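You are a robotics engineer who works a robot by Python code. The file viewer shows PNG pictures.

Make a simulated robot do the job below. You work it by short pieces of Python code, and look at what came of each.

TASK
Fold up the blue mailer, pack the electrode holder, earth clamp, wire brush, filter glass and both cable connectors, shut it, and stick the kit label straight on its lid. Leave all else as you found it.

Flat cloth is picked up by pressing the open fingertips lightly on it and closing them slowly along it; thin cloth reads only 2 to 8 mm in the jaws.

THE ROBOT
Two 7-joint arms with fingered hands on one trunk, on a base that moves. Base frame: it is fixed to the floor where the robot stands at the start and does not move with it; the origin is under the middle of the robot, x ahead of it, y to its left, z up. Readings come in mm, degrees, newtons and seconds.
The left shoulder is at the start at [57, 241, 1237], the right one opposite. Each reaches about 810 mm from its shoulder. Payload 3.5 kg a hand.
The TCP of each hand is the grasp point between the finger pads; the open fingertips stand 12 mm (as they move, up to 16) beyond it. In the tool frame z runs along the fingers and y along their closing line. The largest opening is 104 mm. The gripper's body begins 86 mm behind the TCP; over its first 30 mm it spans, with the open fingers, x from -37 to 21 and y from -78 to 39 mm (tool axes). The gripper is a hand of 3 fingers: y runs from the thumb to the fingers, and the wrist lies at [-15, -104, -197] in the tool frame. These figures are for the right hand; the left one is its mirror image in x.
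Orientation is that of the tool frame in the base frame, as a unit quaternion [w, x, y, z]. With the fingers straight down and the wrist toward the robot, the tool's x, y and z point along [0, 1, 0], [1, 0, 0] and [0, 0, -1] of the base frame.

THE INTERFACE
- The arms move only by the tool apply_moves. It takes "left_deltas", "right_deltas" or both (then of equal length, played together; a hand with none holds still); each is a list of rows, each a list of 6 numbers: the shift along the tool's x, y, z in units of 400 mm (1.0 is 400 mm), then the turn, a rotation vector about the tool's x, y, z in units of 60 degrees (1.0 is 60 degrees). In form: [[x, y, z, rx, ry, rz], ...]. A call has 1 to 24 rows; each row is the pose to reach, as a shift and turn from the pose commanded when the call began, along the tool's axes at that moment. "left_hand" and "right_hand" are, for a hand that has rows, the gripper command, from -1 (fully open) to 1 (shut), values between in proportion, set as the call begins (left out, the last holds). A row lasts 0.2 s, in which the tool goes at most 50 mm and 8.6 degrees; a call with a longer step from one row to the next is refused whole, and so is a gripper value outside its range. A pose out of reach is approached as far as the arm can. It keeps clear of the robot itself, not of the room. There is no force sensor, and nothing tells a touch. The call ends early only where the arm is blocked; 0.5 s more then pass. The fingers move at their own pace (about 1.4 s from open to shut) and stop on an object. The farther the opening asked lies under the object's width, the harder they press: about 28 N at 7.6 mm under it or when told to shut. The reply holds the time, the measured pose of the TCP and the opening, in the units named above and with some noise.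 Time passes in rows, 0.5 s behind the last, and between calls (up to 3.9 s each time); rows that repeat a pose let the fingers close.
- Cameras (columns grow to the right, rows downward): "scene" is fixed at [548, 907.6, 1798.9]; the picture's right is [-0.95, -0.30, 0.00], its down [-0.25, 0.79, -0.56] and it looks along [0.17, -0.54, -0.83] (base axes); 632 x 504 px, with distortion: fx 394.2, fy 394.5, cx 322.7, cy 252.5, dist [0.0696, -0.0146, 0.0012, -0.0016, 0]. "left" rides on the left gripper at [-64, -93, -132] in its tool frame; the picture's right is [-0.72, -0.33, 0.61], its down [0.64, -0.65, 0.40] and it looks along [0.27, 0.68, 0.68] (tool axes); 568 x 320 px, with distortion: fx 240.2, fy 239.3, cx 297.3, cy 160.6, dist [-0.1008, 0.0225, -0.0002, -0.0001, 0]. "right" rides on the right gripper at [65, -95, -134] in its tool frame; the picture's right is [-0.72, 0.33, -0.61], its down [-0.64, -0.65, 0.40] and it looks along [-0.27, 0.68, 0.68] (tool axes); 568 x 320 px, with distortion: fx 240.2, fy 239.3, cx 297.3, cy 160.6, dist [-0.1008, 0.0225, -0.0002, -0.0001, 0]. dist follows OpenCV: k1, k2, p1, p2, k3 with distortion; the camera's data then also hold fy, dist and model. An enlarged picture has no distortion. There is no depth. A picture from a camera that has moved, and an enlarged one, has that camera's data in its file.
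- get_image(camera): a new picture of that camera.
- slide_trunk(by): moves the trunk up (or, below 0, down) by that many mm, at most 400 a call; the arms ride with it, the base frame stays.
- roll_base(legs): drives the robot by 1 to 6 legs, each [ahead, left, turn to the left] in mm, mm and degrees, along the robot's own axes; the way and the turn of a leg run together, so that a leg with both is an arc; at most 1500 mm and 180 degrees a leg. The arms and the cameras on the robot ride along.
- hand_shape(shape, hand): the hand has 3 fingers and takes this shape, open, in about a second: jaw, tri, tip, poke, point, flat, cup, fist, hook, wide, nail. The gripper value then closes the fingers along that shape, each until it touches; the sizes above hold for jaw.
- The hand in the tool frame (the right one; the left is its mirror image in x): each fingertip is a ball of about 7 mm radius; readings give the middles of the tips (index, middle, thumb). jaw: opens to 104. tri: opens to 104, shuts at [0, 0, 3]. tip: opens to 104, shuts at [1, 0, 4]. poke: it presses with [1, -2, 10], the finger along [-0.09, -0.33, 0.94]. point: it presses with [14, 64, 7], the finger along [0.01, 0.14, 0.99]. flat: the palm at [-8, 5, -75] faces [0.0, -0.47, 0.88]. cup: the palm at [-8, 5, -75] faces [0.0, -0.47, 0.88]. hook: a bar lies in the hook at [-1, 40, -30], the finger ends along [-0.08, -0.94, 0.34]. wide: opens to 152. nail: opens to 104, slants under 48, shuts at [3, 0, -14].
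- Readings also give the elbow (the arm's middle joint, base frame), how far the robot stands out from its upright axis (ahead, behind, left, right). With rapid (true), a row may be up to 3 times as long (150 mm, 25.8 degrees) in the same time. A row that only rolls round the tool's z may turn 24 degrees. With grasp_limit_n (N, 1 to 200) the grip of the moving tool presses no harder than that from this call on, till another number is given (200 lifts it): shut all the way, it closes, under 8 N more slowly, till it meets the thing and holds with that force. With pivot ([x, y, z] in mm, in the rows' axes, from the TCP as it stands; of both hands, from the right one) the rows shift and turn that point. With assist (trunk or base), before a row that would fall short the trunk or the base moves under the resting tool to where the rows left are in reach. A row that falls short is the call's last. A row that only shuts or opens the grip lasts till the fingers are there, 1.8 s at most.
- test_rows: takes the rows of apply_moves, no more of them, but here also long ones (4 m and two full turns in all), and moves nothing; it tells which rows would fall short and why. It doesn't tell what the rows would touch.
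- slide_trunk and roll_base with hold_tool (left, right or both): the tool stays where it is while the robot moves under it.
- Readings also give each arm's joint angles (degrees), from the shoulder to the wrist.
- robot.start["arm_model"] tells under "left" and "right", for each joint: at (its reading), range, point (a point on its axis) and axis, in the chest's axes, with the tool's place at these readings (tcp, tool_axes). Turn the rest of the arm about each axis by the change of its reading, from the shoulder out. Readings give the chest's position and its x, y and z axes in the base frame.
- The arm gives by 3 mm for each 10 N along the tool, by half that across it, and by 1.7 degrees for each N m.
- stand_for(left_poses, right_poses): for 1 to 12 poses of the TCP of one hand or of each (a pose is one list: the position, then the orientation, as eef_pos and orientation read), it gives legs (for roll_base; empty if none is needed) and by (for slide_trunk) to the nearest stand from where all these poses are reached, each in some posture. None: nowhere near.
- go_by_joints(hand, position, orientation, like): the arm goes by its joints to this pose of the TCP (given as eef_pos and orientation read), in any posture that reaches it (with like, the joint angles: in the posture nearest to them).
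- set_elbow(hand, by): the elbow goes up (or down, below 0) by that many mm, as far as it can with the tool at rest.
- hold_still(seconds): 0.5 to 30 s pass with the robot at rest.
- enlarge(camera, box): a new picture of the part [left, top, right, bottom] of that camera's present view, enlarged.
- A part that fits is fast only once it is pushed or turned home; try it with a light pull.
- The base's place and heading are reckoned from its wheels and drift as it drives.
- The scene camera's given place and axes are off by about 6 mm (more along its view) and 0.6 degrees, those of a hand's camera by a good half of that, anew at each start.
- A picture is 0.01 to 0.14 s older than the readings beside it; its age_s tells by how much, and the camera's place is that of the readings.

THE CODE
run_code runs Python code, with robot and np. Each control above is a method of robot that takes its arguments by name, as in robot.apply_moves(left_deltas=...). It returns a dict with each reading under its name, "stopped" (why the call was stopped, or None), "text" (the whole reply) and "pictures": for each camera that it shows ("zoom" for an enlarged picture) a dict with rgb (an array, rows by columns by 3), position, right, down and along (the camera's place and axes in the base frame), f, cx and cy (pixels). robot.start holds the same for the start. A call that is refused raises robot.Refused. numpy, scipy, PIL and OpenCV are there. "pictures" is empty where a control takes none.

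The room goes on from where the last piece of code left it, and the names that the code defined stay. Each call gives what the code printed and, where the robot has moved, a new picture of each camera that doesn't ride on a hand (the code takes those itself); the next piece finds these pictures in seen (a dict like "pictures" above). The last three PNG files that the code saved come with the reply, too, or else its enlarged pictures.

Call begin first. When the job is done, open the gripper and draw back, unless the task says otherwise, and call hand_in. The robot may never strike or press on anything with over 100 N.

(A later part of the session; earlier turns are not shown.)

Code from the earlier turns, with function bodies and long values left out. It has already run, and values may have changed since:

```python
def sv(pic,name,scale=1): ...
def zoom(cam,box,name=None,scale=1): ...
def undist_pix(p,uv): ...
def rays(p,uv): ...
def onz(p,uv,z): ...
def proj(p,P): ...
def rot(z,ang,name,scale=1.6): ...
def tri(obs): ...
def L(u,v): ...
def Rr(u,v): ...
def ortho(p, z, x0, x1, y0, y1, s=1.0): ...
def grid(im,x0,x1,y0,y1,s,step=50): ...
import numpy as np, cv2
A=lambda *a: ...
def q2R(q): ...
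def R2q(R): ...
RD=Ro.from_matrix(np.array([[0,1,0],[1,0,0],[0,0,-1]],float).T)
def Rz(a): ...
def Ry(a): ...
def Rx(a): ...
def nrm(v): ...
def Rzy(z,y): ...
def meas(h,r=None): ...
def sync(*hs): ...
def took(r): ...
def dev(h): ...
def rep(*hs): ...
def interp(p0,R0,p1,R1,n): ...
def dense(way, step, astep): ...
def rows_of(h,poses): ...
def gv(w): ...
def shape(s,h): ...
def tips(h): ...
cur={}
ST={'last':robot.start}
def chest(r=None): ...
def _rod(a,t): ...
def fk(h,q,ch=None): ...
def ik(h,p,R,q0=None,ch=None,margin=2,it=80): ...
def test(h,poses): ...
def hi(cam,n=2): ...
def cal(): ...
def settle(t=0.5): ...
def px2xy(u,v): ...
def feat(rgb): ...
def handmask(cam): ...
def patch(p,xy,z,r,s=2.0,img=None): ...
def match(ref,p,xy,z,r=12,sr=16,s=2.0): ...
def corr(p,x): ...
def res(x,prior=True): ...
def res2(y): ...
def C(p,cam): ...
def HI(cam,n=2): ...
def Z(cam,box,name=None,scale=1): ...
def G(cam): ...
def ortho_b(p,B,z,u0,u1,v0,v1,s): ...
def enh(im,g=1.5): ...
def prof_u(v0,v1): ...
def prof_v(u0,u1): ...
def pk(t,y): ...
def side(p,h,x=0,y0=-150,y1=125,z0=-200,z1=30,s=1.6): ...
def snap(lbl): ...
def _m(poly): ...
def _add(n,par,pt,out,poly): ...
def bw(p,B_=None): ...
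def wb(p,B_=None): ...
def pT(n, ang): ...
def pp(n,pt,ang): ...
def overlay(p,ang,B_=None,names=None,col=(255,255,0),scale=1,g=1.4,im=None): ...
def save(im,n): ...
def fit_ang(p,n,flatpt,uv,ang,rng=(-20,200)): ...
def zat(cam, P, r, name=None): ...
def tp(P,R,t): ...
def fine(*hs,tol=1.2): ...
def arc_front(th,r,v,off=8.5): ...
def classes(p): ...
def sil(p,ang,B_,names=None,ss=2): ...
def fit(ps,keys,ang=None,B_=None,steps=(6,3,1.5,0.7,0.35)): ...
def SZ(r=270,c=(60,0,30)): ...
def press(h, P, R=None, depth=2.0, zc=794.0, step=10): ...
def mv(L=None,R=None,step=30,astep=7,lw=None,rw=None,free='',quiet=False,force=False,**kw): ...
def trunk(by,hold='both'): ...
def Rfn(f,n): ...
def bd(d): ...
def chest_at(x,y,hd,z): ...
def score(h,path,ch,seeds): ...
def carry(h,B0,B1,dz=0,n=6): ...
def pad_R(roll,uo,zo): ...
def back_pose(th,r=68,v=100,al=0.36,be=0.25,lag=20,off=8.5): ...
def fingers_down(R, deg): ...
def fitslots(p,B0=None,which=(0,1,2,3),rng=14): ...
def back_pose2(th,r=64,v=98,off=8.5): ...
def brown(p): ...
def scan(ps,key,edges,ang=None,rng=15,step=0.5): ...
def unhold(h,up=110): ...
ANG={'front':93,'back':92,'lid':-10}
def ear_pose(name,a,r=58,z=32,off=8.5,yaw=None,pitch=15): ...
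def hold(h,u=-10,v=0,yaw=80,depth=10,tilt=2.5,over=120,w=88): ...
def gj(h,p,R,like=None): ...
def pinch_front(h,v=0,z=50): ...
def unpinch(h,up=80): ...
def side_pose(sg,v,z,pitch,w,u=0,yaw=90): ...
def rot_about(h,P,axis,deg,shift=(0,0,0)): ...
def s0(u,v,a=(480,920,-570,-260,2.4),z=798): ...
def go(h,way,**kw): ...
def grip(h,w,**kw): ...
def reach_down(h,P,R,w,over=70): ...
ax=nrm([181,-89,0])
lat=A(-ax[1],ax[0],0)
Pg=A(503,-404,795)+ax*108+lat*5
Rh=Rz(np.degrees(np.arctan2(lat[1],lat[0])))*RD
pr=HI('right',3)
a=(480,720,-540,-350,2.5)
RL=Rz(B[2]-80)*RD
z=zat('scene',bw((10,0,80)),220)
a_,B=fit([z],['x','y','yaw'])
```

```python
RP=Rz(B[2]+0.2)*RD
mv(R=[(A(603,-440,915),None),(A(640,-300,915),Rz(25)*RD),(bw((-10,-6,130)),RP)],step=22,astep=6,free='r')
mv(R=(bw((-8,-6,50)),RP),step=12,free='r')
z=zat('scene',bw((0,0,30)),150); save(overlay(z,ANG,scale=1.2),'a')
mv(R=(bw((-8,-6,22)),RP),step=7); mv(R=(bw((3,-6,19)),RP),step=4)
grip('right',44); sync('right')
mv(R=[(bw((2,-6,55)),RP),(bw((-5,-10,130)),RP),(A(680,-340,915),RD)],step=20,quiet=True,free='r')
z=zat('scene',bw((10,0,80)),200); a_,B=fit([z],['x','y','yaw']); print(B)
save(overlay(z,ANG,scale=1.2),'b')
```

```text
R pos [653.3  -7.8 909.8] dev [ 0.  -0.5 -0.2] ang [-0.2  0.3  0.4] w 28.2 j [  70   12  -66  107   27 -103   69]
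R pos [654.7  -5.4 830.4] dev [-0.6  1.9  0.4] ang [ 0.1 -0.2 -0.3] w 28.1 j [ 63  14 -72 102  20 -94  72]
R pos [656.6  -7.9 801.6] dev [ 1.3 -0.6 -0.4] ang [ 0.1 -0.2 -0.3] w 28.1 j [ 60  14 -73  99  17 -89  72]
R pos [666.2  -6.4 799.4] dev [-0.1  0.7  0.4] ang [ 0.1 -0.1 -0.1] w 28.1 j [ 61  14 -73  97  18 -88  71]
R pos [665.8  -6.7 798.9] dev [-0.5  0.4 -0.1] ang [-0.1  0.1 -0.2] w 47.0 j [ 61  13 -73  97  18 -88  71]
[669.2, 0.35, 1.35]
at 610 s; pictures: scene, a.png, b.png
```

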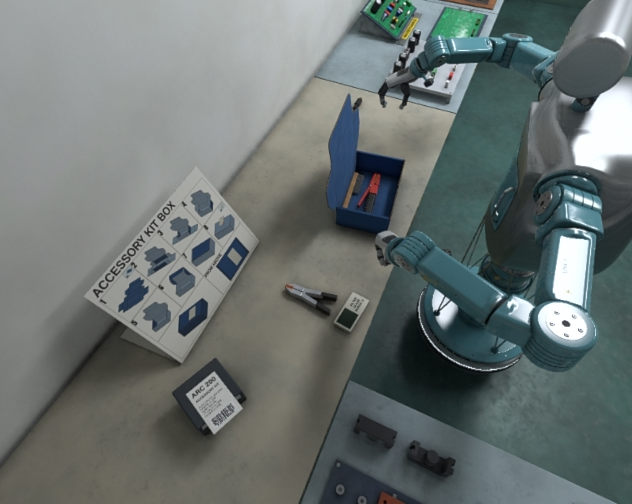

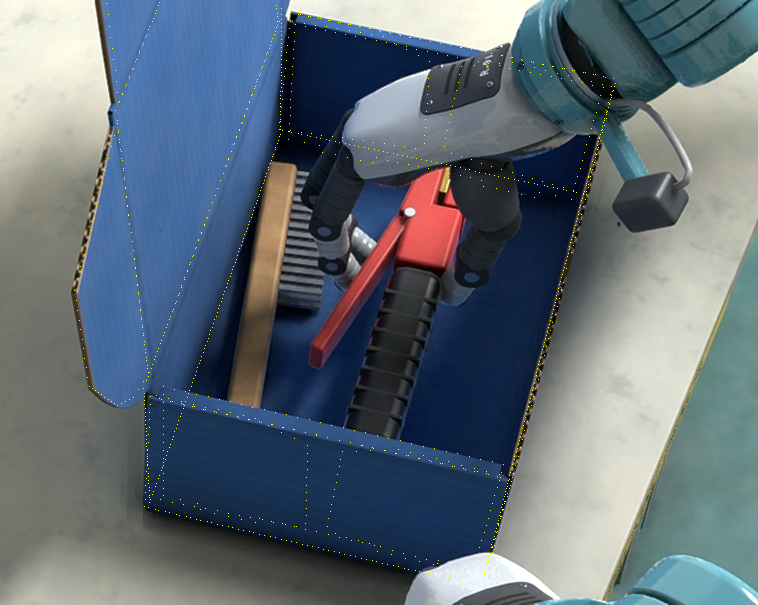

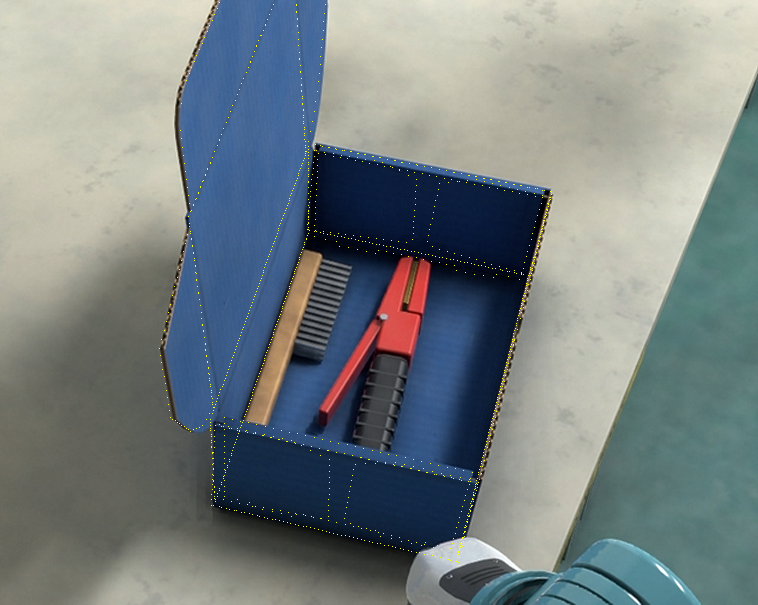

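```python
a=(-90,90,-135,135,3.0)
save(grid(enh(ortho_b(z,B,803,*a),1.6),*a,step=20),'a')
Pg=A(863.5,-360,796); Rc=Rz(-6)*RD
print(test('right',[(Pg,Rc)])[:250])
```

```text
every row is in reach
right fingertips at the last pose, as now bent (base frame): [[893.0, -358.0, 792.0], [893.0, -375.0, 792.0], [834.0, -358.0, 793.0]]
at 610 s; pictures: scene, a.png
```

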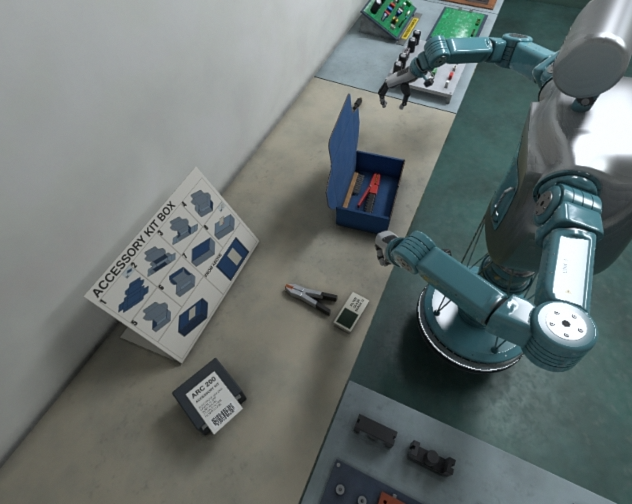

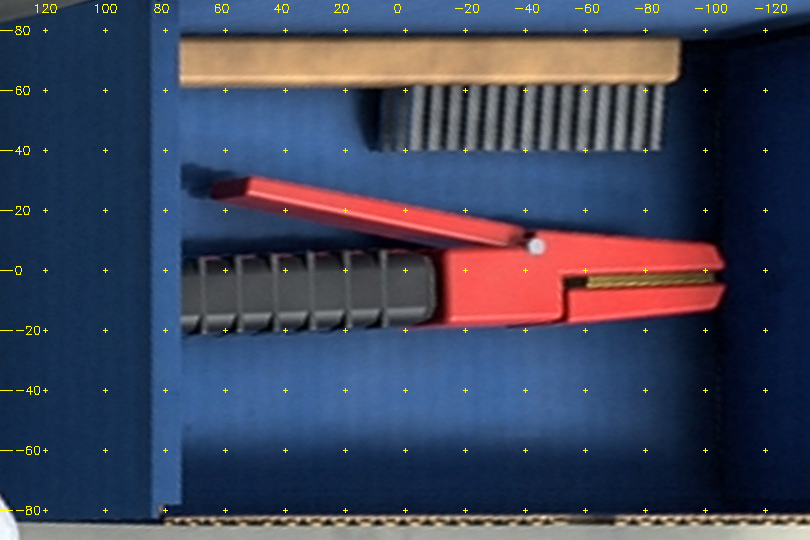

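```python
rep()
Pg=A(863.5,-360,793)
reach_down('right',Pg,Rc,50,over=80); print(tips('right'))
grip('right',0,grasp_limit_n=12); print(tips('right'))
go('right',(cur['right'][0]+A(0,0,50),None),step=10)
sv(zat('right',Pg+A(0,0,45),90),'a',1.3)
```

```text
L pos [558.8 328.7 928.3] dev [0.4 1.2 0.3] ang [0. 0. 0.] w 0.0 j [ 20  93 -17 123 104 -48 -24]
R pos [ 681.9 -341.3  913.1] dev [0. 0. 0.] ang [0. 0. 0.] w 44.8 j [ 58  66 -46 112  54 -71  40]
R pos [ 864.6 -359.8  792.3] dev [ 1.1  0.2 -0.7] ang [-0.3 -0.4 -0.2] w 48.2 j [ 71  26 -49  37  46 -48  12]
[[ 897.8 -356.5  788.5]
 [ 895.2 -374.8  788.5]
 [ 831.3 -356.2  789.3]]
R pos [ 863.4 -359.9  792.7] dev [-0.1  0.1 -0.3] ang [-0.3 -0.2 -0.3] w 18.4 j [ 71  26 -49  37  46 -48  13]
[[ 877.4 -355.5  789.4]
 [ 875.1 -372.1  789.3]
 [ 844.4 -357.5  789. ]]
R pos [ 862.2 -361.1  842. ] dev [-1.3 -1.1 -1. ] ang [-0.2 -0.3 -0.3] w 17.1 j [ 74  31 -51  47  46 -55  17]
at 618 s; pictures: scene, a.png
```

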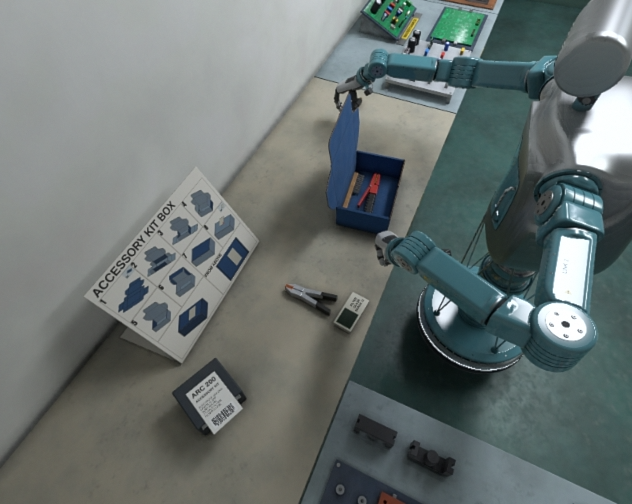

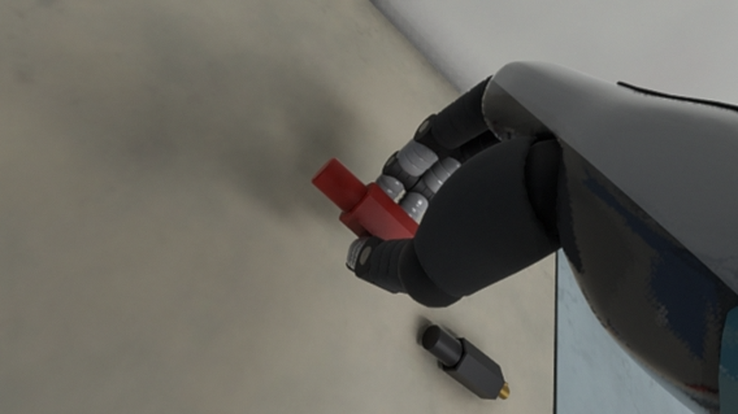

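```python
RP=Rz(B[2])*RD
mv(R=[(A(830,-370,915),None),(A(660,-320,915),RD),(bw((15,-60,130)),RP)],step=28,free='r',quiet=True)
mv(R=(bw((26,-62,60)),RP),step=14,free='r',quiet=True); mv(R=(bw((26.5,-62,39)),RP),step=7)
grip('right',36,grasp_limit_n=200); sync('right')
mv(R=[(bw((22,-62,70)),RP),(bw((5,-70,130)),RP),(A(680,-340,915),RD)],step=25,quiet=True,free='r')
z=zat('scene',bw((10,0,40)),150); sv(z,'b',1.2)
Pg=A(838.5,-486,793); Rc=Rz(-5.5)*RD
print(test('right',[(Pg,Rc)])[:200])
reach_down('right',Pg,Rc,50,over=80); print(tips('right'))
grip('right',0,grasp_limit_n=12); print(tips('right'))
go('right',(cur['right'][0]+A(0,0,50),None),step=10)
sv(zat('right',Pg+A(0,0,45),90),'a',1.3)
```

```text
R pos [696.  -59.1 822. ] dev [-1.2  1.9  3. ] ang [-0.2 -0.2 -0.1] w 17.0 j [ 62  20 -67  98  22 -85  64]
R pos [696.8 -58.6 821.8] dev [-0.4  2.4  2.8] ang [-0.2  0.2 -0.2] w 35.8 j [ 62  20 -67  98  23 -86  64]
right hand would fall short: row 1 (row 1: the arm is stretched; short by 9.0 mm and 0.0 degrees; the last pose is in reach with the trunk moved by -100.0 mm; with assist the robot looks for a place f
Traceback (most recent call last):
  File "code95", line 9, in <module>
    reach_down('right',Pg,Rc,50,over=80); print(tips('right'))
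    ~~~~~~~~~~^^^^^^^^^^^^^^^^^^^^^^^^^^
  File "code87", line 8, in reach_down
    go(h,(P,R),step=8)
    ~~^^^^^^^^^^^^^^^^
  File "code87", line 2, in go
    def go(h,way,**kw): return mv(**{K[h]:way},**kw)
                               ~~^^^^^^^^^^^^^^^^^^^
RuntimeError: NOT MOVED (3 rows): right hand would fall short: row 2, 3 (row 2: the arm is stretched; short by 6.0 mm and 0.0 degrees; the last pose is in reach with the trunk moved by -100.0 mm; with assist the robot looks for a place from which the rows are in reach)
at 634 s; pictures: scene, b.png
```

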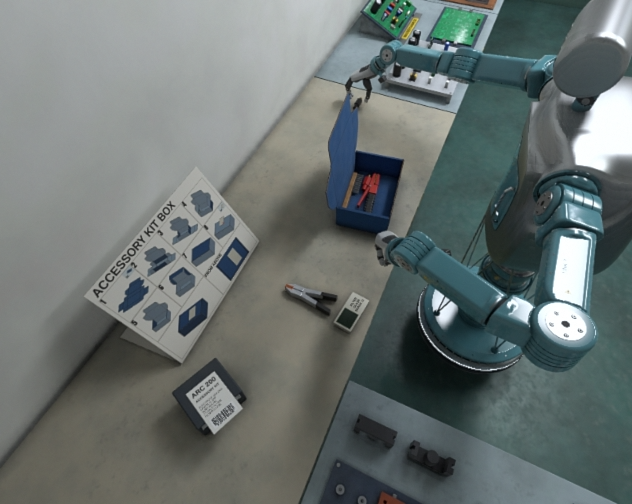

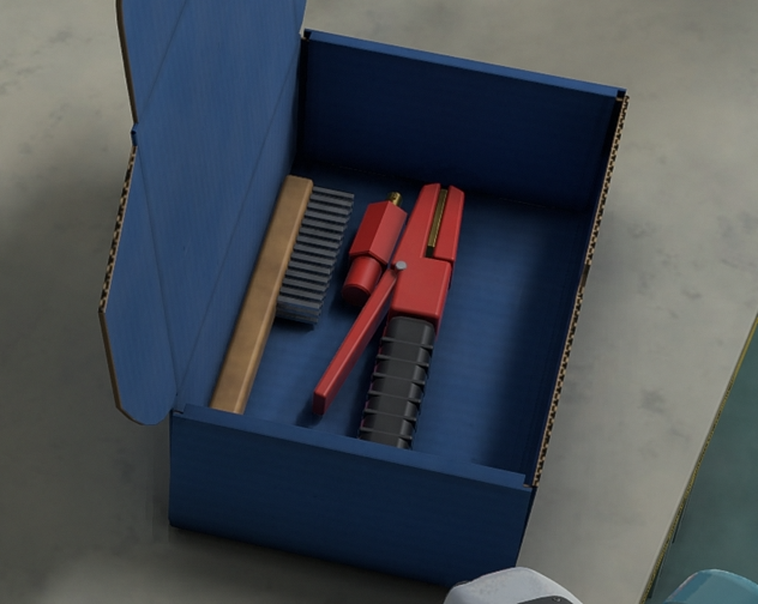

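```python
trunk(-45); sync()
go('right',(Pg,Rc),step=8); fine('right'); print(tips('right'))
grip('right',0,grasp_limit_n=12); print(tips('right'))
go('right',(cur['right'][0]+A(0,0,50),None),step=10)
sv(zat('right',Pg+A(0,0,45),90),'a',1.3)
```

```text
L pos [558.6 328.5 928.6] dev [0.2 1.  0.6] ang [0. 0. 0.] w 0.0 j [ 29 104 -20 126 115 -45 -27]
R pos [ 839.3 -483.2  816.6] dev [-0.6 -0.2  0.3] ang [0. 0. 0.] w 48.6 j [ 76  43 -47  45  60 -55  -1]
chest [223.0, -0.8, 1108.8] pitch 12.6
R pos [ 838.8 -486.6  792.2] dev [ 0.3 -0.6 -0.8] ang [-0.  -0.2 -0.2] w 48.6 j [ 74  42 -46  41  61 -52  -4]
[[ 871.8 -483.6  788.5]
 [ 869.6 -500.9  787.6]
 [ 805.7 -483.2  788.9]]
R pos [ 838.7 -486.5  791.9] dev [ 0.2 -0.5 -1.1] ang [-0.  -0.2 -0.2] w 19.9 j [ 74  42 -46  41  61 -52  -3]
[[ 855.  -482.2  788.5]
 [ 852.  -499.   787.7]
 [ 821.6 -483.5  790.4]]
R pos [ 837.9 -483.9  844. ] dev [-0.6  2.1  1. ] ang [-0.  -0.2 -0.2] w 0.0 j [ 78  45 -46  48  59 -59   0]
at 640 s; pictures: scene, a.png
```

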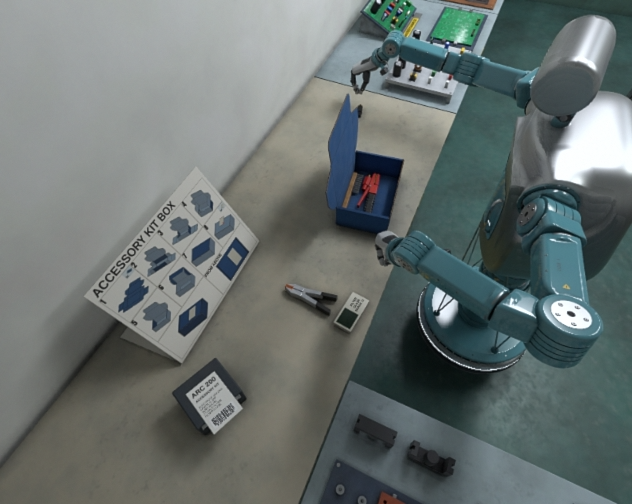

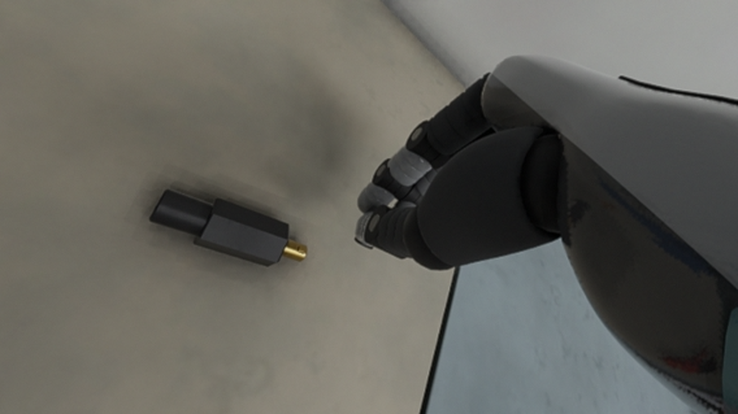

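```python
grip('right',50,grasp_limit_n=200)
pr=HI('right',3); a=(750,880,-520,-370,5.0)
save(grid(enh(ortho(pr,791,*a),1.8),*a,step=10),'a')
sv(zat('scene',A(810,-440,790),70),'b',1.0)
```

```text
R pos [ 837.8 -483.7  843.6] dev [-0.7  2.3  0.6] ang [-0.  -0.2 -0.2] w 47.7 j [ 78  45 -46  48  60 -59   0]
at 641 s; pictures: scene, a.png, b.png
```

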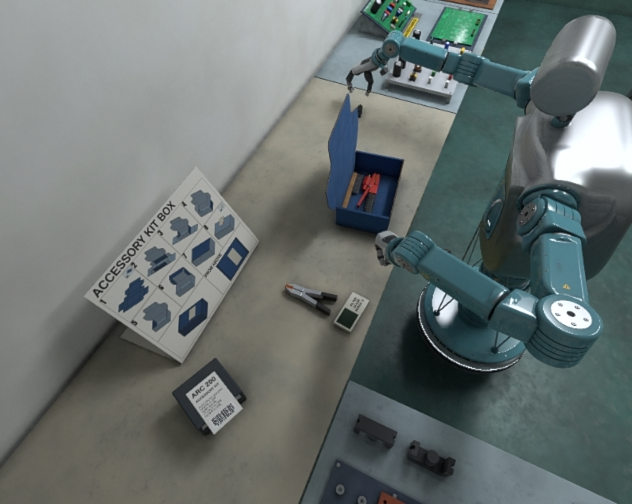

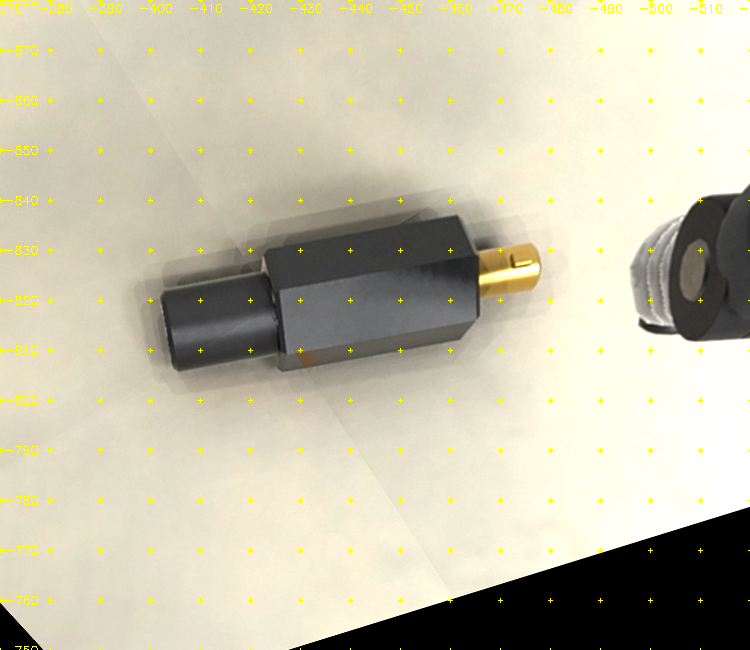

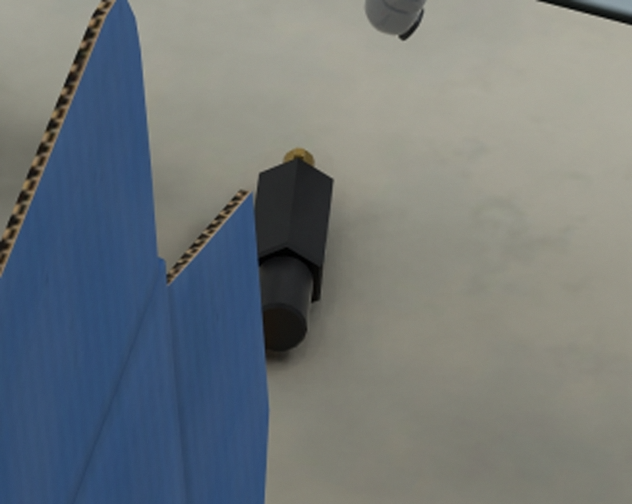

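```python
Pg=A(820.5,-442.5,796.5); Rc=Rz(9)*RD
reach_down('right',Pg,Rc,44,over=50); fine('right'); print(tips('right'))
grip('right',0,grasp_limit_n=8); print(tips('right'))
go('right',(cur['right'][0]+A(0,0,15),None),step=5); settle(0.8); print(ST['last']['right_gripper_width'],tips('right'))
sv(zat('right',Pg+A(0,0,15),90),'a',1.3)
```

```text
R pos [ 820.1 -444.7  794.9] dev [-0.4 -2.2 -1.6] ang [ 0.  -0.5 -0.1] w 44.0 j [ 69  46 -43  54  67 -55 -13]
[[ 847.9 -431.6  792.1]
 [ 851.1 -448.9  792.2]
 [ 790.7 -446.4  793. ]]
R pos [ 820.1 -442.1  798.1] dev [-0.4  0.4  1.6] ang [-0.2  0.1 -0.2] w 18.0 j [ 69  45 -44  54  66 -56 -12]
[[ 831.7 -434.3  793.8]
 [ 837.1 -450.6  794.3]
 [ 801.3 -444.7  795.1]]
R pos [ 819.6 -441.8  811.6] dev [-0.9  0.7  0.1] ang [-0.2  0.1 -0.2] w 11.1 j [ 70  46 -44  56  66 -58 -11]
0.2 [[ 820.5 -433.6  807.5]
 [ 825.1 -451.5  806.8]
 [ 813.  -442.8  808.5]]
at 648 s; pictures: scene, a.png
```

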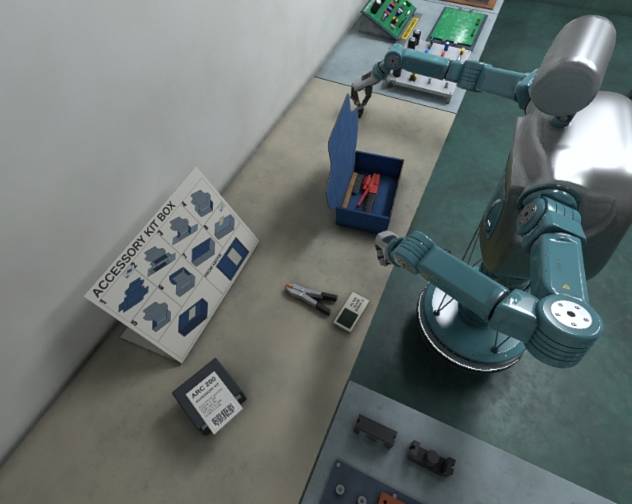

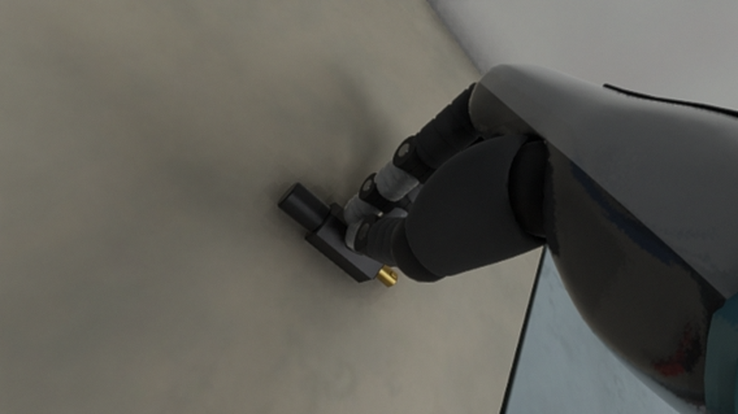

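```python
grip('right',50,grasp_limit_n=200)
mv(R=(A(835,-490,850),Rz(0)*RD),free='r',quiet=True)
pr=HI('right',4); a=(770,870,-500,-380,6.0)
save(grid(enh(ortho(pr,791,*a),1.8),*a,step=10),'a')
zz=zat('scene',A(820,-440,790),45); save(enh(zz['rgb'],2.0),'b'); print(pr['position'])
```

```text
R pos [ 818.9 -440.6  811.9] dev [-1.6  1.9  0.4] ang [-0.2  0.1 -0.2] w 48.2 j [ 70  46 -44  56  66 -58 -11]
[ 744.6 -422.5  984.6]
at 650 s; pictures: scene, a.png, b.png
```

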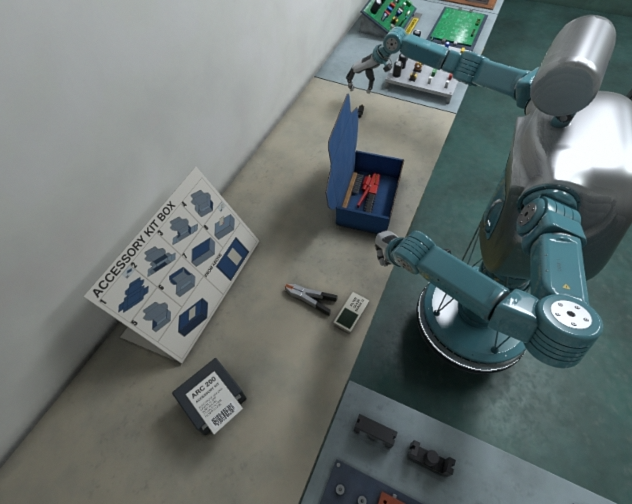

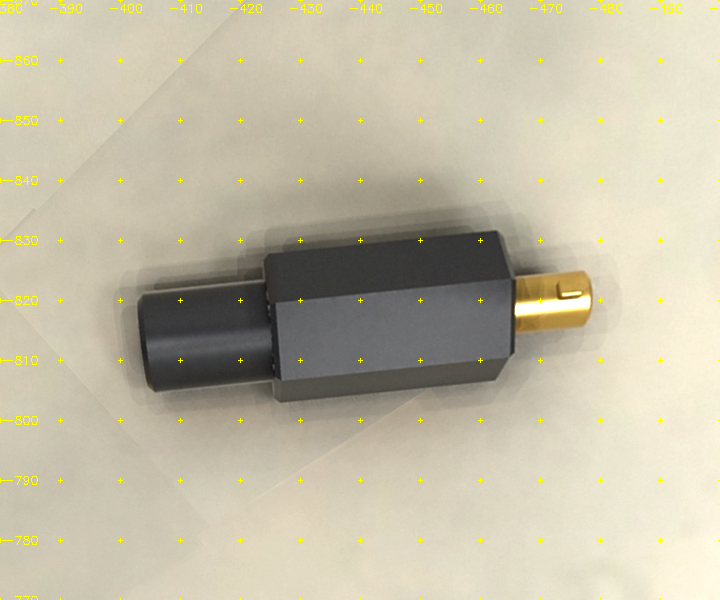

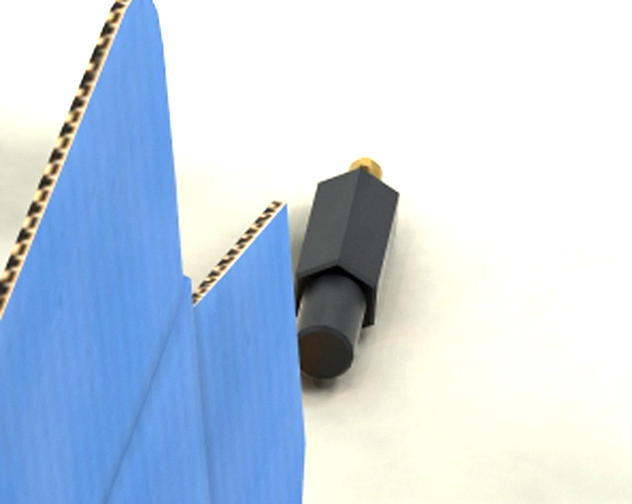

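```python
Pg=A(817,-443.5,792.5); Rc=Rz(5.7)*RD
reach_down('right',Pg,Rc,42,over=50); fine('right',tol=0.8); print(tips('right'))
grip('right',16,grasp_limit_n=12); print(tips('right'))
go('right',(cur['right'][0]+A(0,0,15),None),step=5); settle(0.8); print(ST['last']['right_gripper_width'],tips('right'))
sv(zat('right',Pg+A(0,0,15),90),'a',1.3); save(enh(zat('scene',Pg+A(0,0,15),55)['rgb'],1.4),'b')
```

```text
R pos [ 815.9 -443.   792.9] dev [-1.1  0.5  0.4] ang [ 0.3  0.2 -0.1] w 40.7 j [ 68  46 -45  57  65 -55  -6]
[[ 844.5 -434.1  790.4]
 [ 846.1 -451.   789.4]
 [ 788.8 -446.   790.8]]
R pos [ 816.8 -443.   793.1] dev [-0.2  0.5  0.6] ang [-0.2 -0.  -0.2] w 23.1 j [ 68  46 -45  57  64 -55  -6]
[[ 832.7 -435.6  788.9]
 [ 836.2 -452.4  789.6]
 [ 802.3 -443.4  791.2]]
R pos [ 817.5 -443.6  807.2] dev [ 0.5 -0.1 -0.3] ang [-0.2 -0.  -0.2] w 17.3 j [ 69  47 -45  58  64 -57  -6]
16.4 [[ 832.2 -436.6  803.4]
 [ 833.6 -453.6  803.3]
 [ 802.7 -444.3  804.4]]
at 657 s; pictures: scene, a.png, b.png
```

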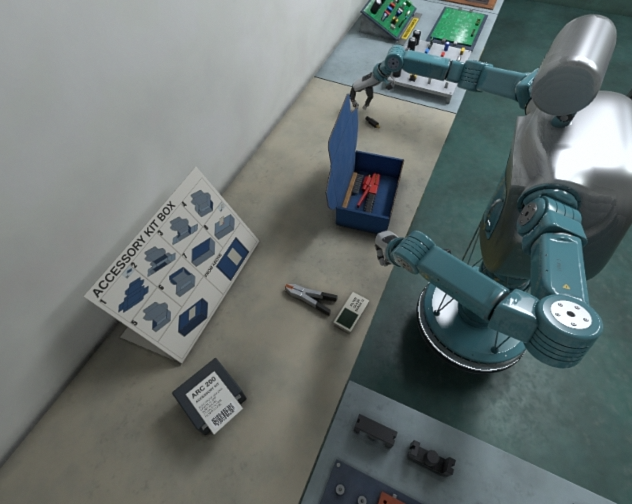

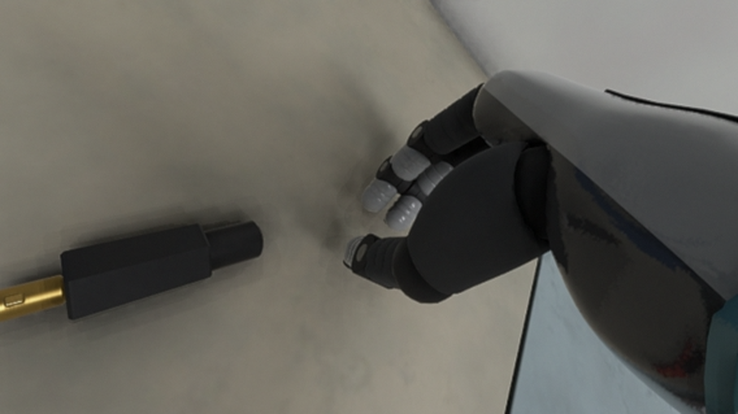

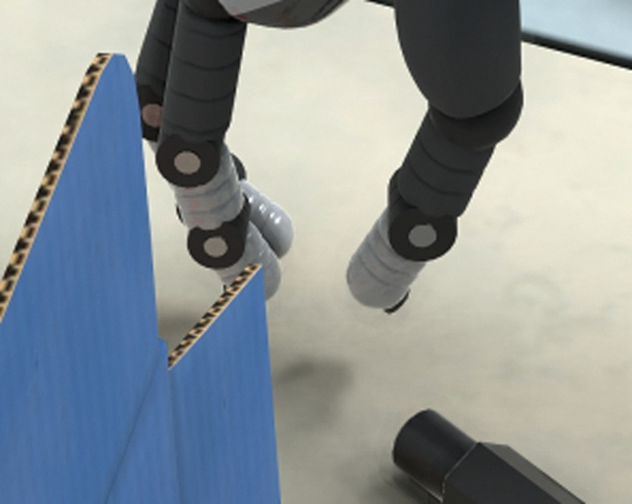

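```python
grip('right',50,grasp_limit_n=200)
mv(R=(A(790,-440,860),RD),free='r',quiet=True)
shape('tip','right'); grip('right',42); print(ST['last']['right_fingertips'])
pr=HI('right',4); a=(690,820,-450,-310,5.0)
save(grid(enh(ortho(pr,792,*a),1.6),*a,step=10),'a')
zz=zat('scene',A(760,-380,790),60); save(grid(enh(ortho(zz,792,*a),1.4),*a,step=10),'b'); print(pr['position'])
```

```text
R pos [ 817.4 -443.6  807.1] dev [ 0.4 -0.1 -0.4] ang [-0.2 -0.  -0.2] w 49.0 j [ 69  47 -45  58  64 -57  -6]
R pos [ 791.9 -441.8  859.1] dev [0. 0. 0.] ang [-0.   0.2  0.2] w 43.0 j [ 68  54 -44  74  60 -64  10]
[[-0.3, 27.0, 4.0], [-9.4, -3.5, -47.5], [-0.2, -28.9, 3.7]]
[ 699.5 -377.1  991.9]
at 661 s; pictures: scene, a.png, b.png
```

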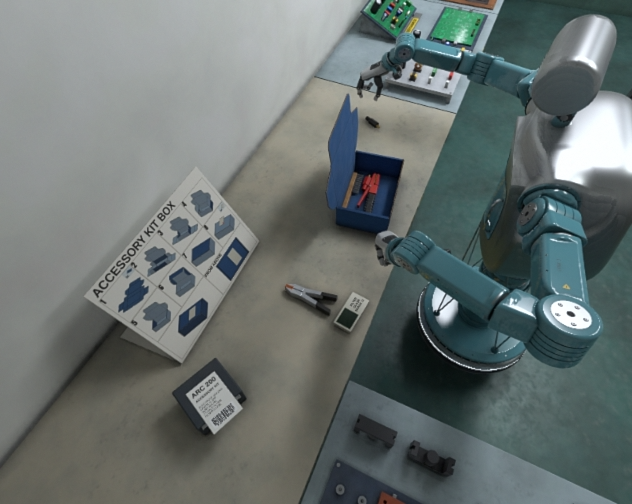

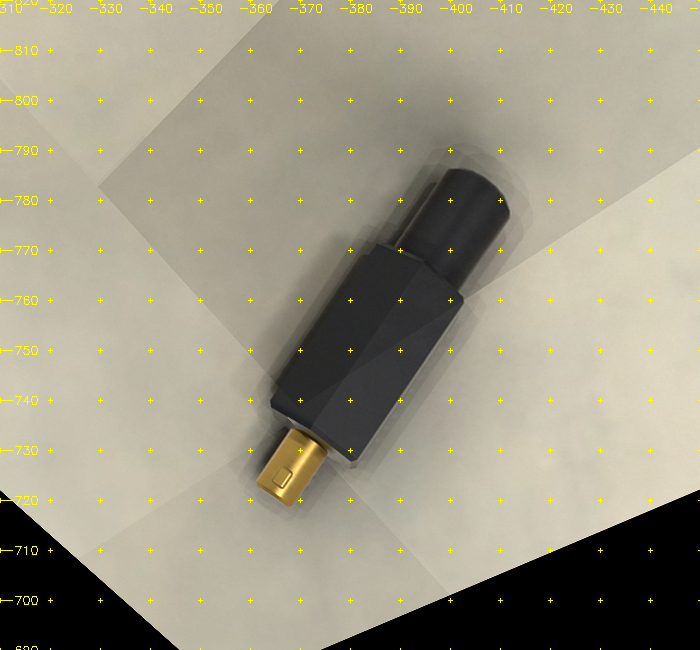

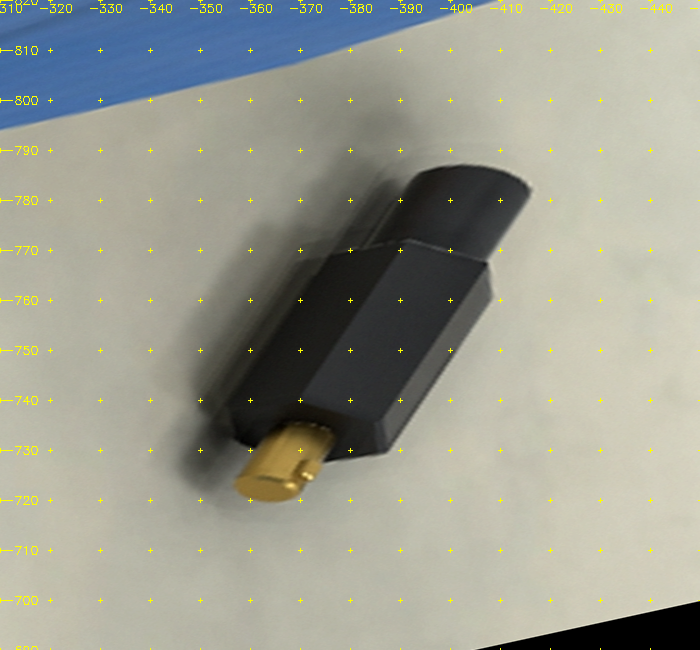

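```python
Pg=A(748.5,-382.5,794.5); Rc=Rz(55.3)*RD
reach_down('right',Pg,Rc,36,over=55); fine('right',tol=0.8); print(tips('right'))
grip('right',0,grasp_limit_n=5); settle(0.8); print(ST['last']['right_gripper_width'],tips('right'))
go('right',(cur['right'][0]+A(0,0,8),None),step=4); settle(0.8); print(ST['last']['right_gripper_width'],tips('right'))
save(enh(zat('right',Pg+A(0,0,8),80)['rgb'],1.4),'a'); save(enh(zat('scene',Pg+A(0,0,10),55)['rgb'],1.4),'b')
```

```text
R pos [ 748.1 -383.3  793.9] dev [-0.4 -0.8 -0.6] ang [-0.  -0.1  0.1] w 37.9 j [ 65  49 -42  61  92 -72 -59]
[[ 763.3 -362.   790.8]
 [ 754.7 -390.   840.9]
 [ 734.1 -402.7  792.1]]
R pos [ 749.3 -382.   794.2] dev [ 0.8  0.5 -0.3] ang [-0.  -0.1  0.1] w 24.1 j [ 65  49 -42  61  92 -72 -59]
19.9 [[ 759.7 -367.6  790.4]
 [ 755.3 -389.6  849.7]
 [ 738.4 -397.2  791.6]]
R pos [ 748.1 -383.5  801.9] dev [-0.4 -1.  -0.6] ang [-0.  -0.1  0.1] w 19.4 j [ 66  49 -42  62  92 -73 -58]
19.4 [[ 757.4 -370.9  798.4]
 [ 754.4 -392.1  858.8]
 [ 738.5 -397.6  799.7]]
at 670 s; pictures: scene, a.png, b.png
```

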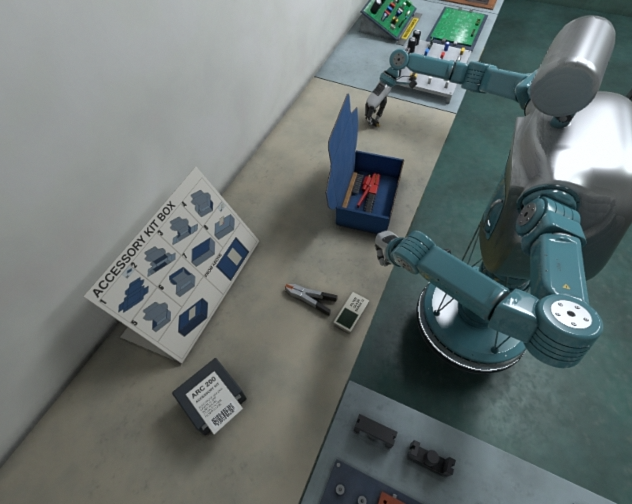

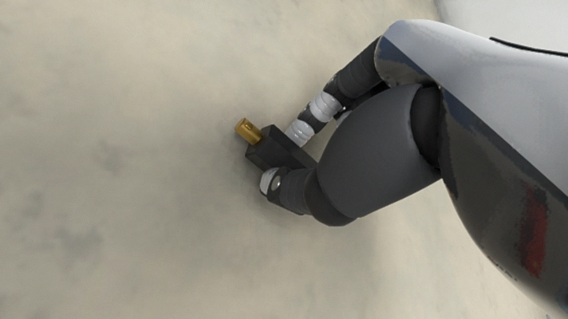

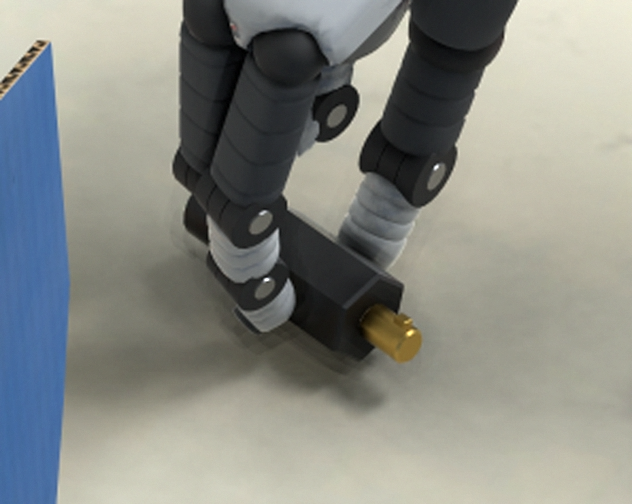

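```python
z=zat('scene',bw((10,0,80)),200); a_,B=fit([z],['x','y','yaw']); print(B)
mv(R=(A(745,-382,905),None),step=10,quiet=True); print(ST['last']['right_gripper_width'])
RP=Rz(B[2])*Ry(-18)*RD
mv(R=[(A(650,-310,912),Rz(30)*RD),(bw((10,0,130)),Rz(10)*Ry(-10)*RD),(bw((30,52,120)),RP)],step=18,astep=4,free='r'); print(ST['last']['right_gripper_width'])
mv(R=(bw((44,52,62)),RP),step=10,free='r',quiet=True); mv(R=(bw((45.5,52,40)),RP),step=6); print(wb(tips('right')))
sv(zat('scene',bw((30,20,30)),110),'a',1.1)
grip('right',30,grasp_limit_n=200); sync('right')
mv(R=[(bw((38,52,70)),RP),(bw((5,20,130)),Rz(10)*Ry(-10)*RD),(A(620,-320,915),Rz(30)*RD)],step=25,quiet=True,free='r')
z=zat('scene',bw((10,0,40)),150); sv(z,'b',1.2)
```

```text
[670.7, 0.35, 1.94]
19.4
R pos [699.4  53.6 902.6] dev [0.5 0.3 2.6] ang [-0.1 -0.1 -0.2] w 0.0 j [  75    3  -72  103    9 -100   72]
0.0
R pos [714.4  53.8 820.1] dev [-0.  -0.1  0.1] ang [0.3 0.1 0. ] w 0.0 j [ 69   5 -77  95   3 -89  76]
[[50.5 53.8 37.1]
 [25.7 42.4 93.8]
 [41.2 51.7 35.4]]
R pos [714.   52.8 821.9] dev [-0.4 -1.1  1.9] ang [ 0.3 -0.1  0. ] w 28.8 j [ 69   5 -77  95   3 -89  76]
at 688 s; pictures: scene, a.png, b.png
```

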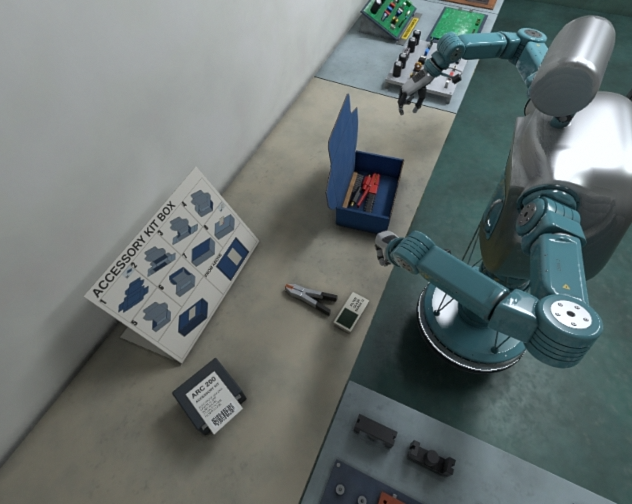

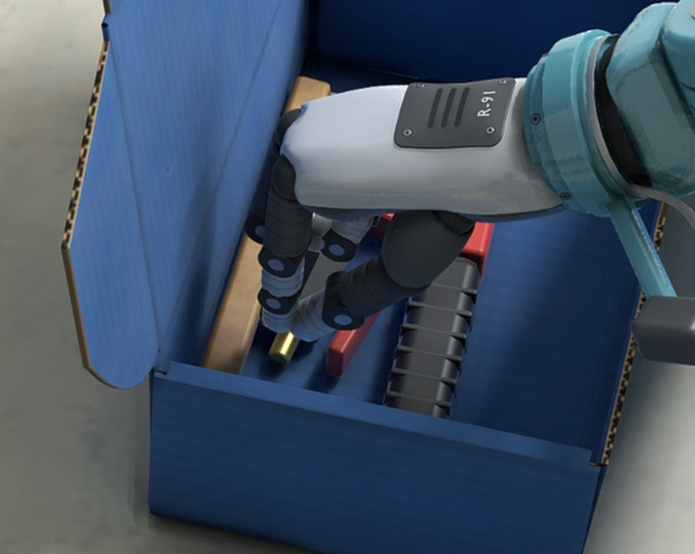

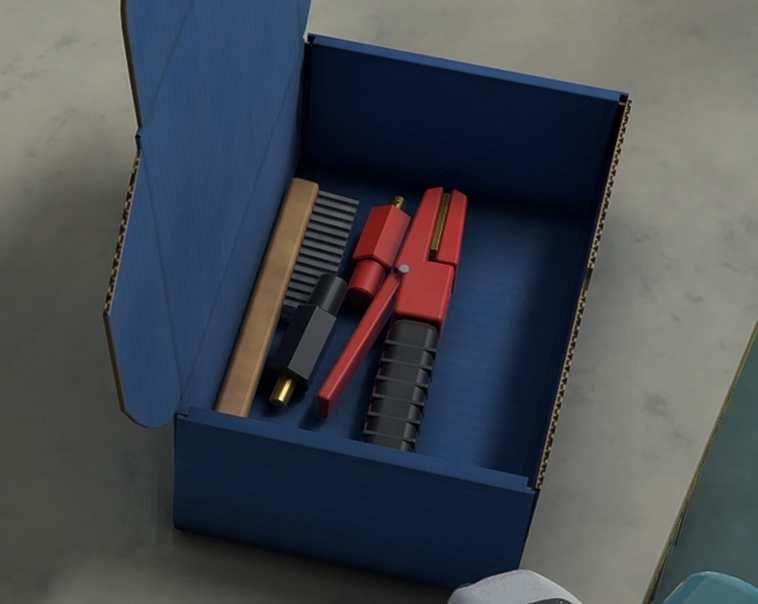

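```python
shape('jaw','right')
zc=zat('scene',A(700,420,790),130)
a=(560,850,340,510,3.0)
save(grid(enh(ortho(zc,800,*a),1.3),*a,step=20),'a')
for yaw in (-97,83):
    print(yaw,test('left',[(A(758,414,880),Rz(yaw)*RD),(A(758,414,795),Rz(yaw)*RD)]).split('\n')[0][:330])
print(test('left',[(A(616,430,850),Rz(-13)*RD),(A(616,430,791),Rz(-13)*RD)]).split('\n')[0][:330])
pl=HI('left',3); save(grid(enh(ortho(pl,800,*a),1.3),*a,step=20),'b')
```

```text
-97 left hand would fall short: row 1, 2 (row 1: the arm is stretched; short by 20.0 mm and 4.0 degrees; the last pose is in reach with the trunk moved by -200.0 mm; with assist the robot looks for a place from which the rows are in reach)
83 every row is in reach
every row is in reach
at 689 s; pictures: scene, a.png, b.png
```

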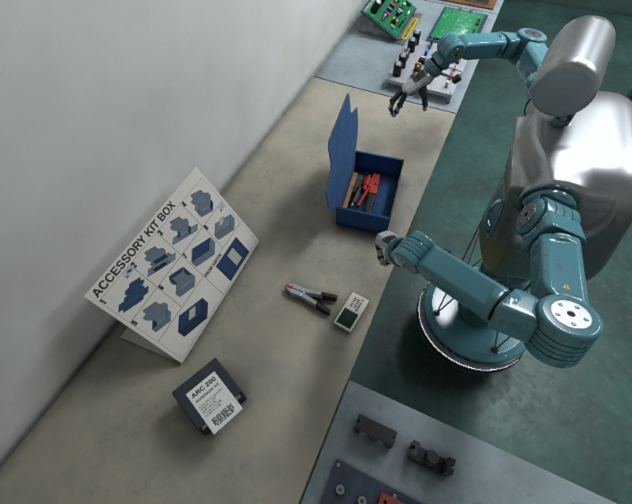

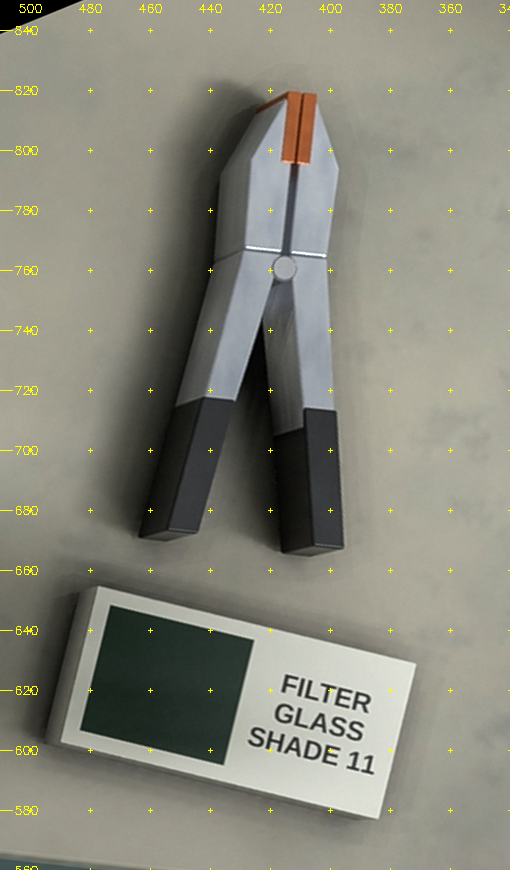

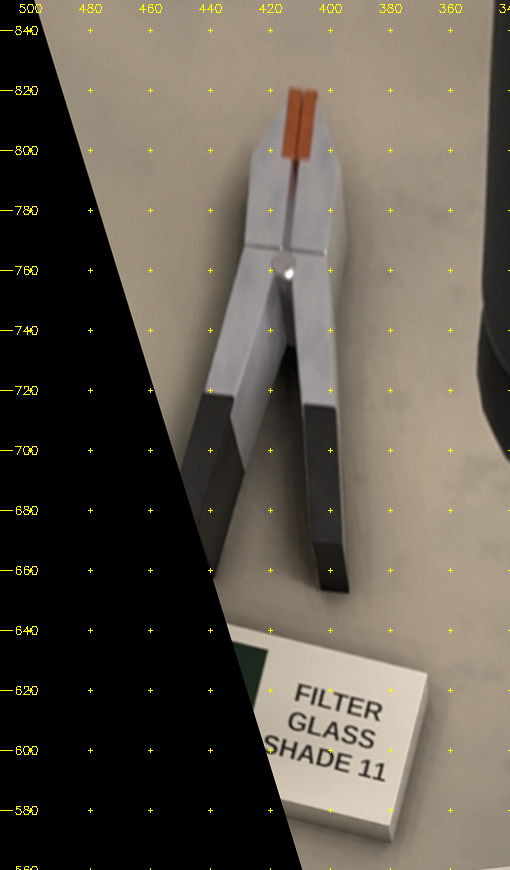

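```python
Pg=A(616.6,425,791); Rf=Rz(-13.8)*RD
reach_down('left',Pg,Rf,72,over=90); fine('left'); print(tips('left'))
grip('left',0,grasp_limit_n=14); settle(0.5); print(ST['last']['left_gripper_width'],tips('left'))
go('left',(cur['left'][0]+A(0,0,25),None),step=6); settle(1.0); print(ST['last']['left_gripper_width'],tips('left'))
save(enh(zat('left',Pg+A(0,0,20),100)['rgb'],1.3),'a'); save(enh(zat('scene',Pg+A(0,0,25),80)['rgb'],1.3),'b')
```

```text
L pos [614.9 425.4 792.2] dev [-1.7  0.4  1.2] ang [ 0.3 -0.2  0.2] w 73.4 j [  5  93 -17 113  70 -30  20]
[[657.7 410.5 788.3]
 [661.  426.6 787.5]
 [574.2 437.3 788.4]]
L pos [617.2 425.3 792.3] dev [0.6 0.3 1.3] ang [-0.  -0.  -0.3] w 60.5 j [  5  91 -16 112  71 -32  17]
51.8 [[645.  412.4 788.8]
 [649.1 428.8 788.7]
 [581.1 434.6 789.7]]
L pos [616.7 424.5 814.8] dev [ 0.1 -0.5 -1.2] ang [ 0.2  0.1 -0.3] w 46.5 j [  6  97 -17 114  76 -30  18]
46.5 [[643.8 411.7 810.2]
 [646.8 427.2 810.6]
 [582.7 432.4 811.9]]
at 698 s; pictures: scene, a.png, b.png
```

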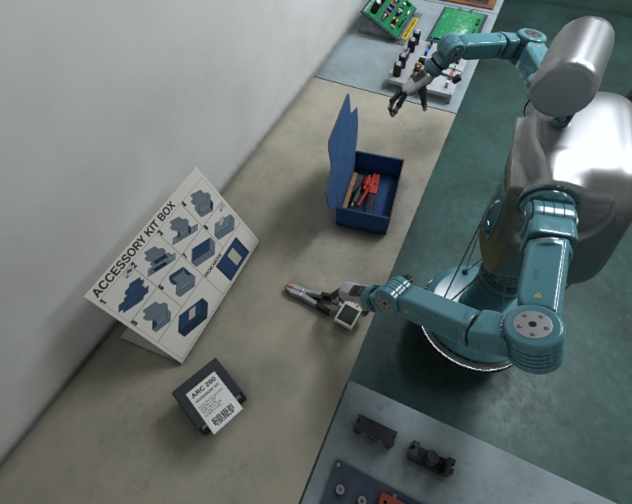

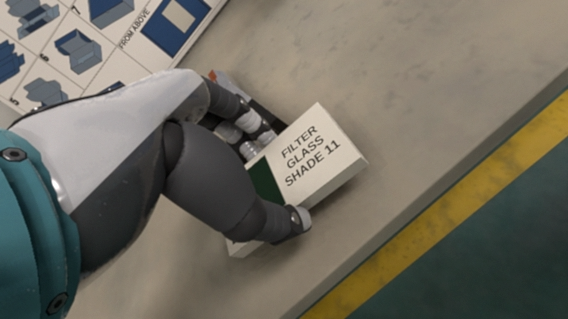

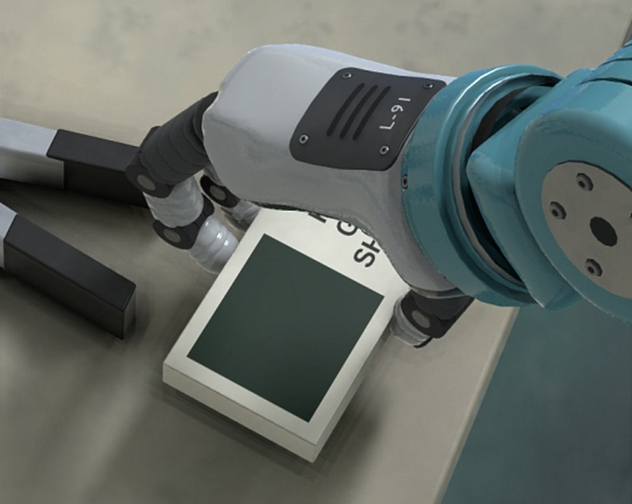

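```python
RP=Rz(B[2])*RD
mv(L=[(A(640,290,830),Rz(-10)*RD),(A(650,240,895),Rz(-5)*RD),(bw((-12,40,112)),RP),(bw((-10,-46,108)),RP)],step=20,free='l'); print(ST['last']['left_gripper_width'])
sv(zat('scene',bw((0,-30,70)),120),'a',1.0)
mv(L=(bw((-8,-48,60)),RP),step=10,free='l',quiet=True); mv(L=(bw((-8,-48,40.5)),RP),step=5); print(wb(tips('left')))
sv(zat('left',bw((0,-50,35)),100),'c',1.2)
```

```text
L pos [660.5 -45.2 886.2] dev [-1.8  0.8 -1.8] ang [0.1 0.1 0.2] w 47.0 j [  81    4  -72  100   32 -106   80]
47.0
L pos [663.6 -48.5 817.9] dev [-0.7 -0.6 -2.6] ang [0.2 0.1 0. ] w 47.0 j [ 78   5 -80  97  29 -97  84]
[[ 20.7 -54.2  33.6]
 [ 19.8 -38.4  34.1]
 [-42.8 -49.7  35. ]]
at 707 s; pictures: scene, a.png, c.png
```

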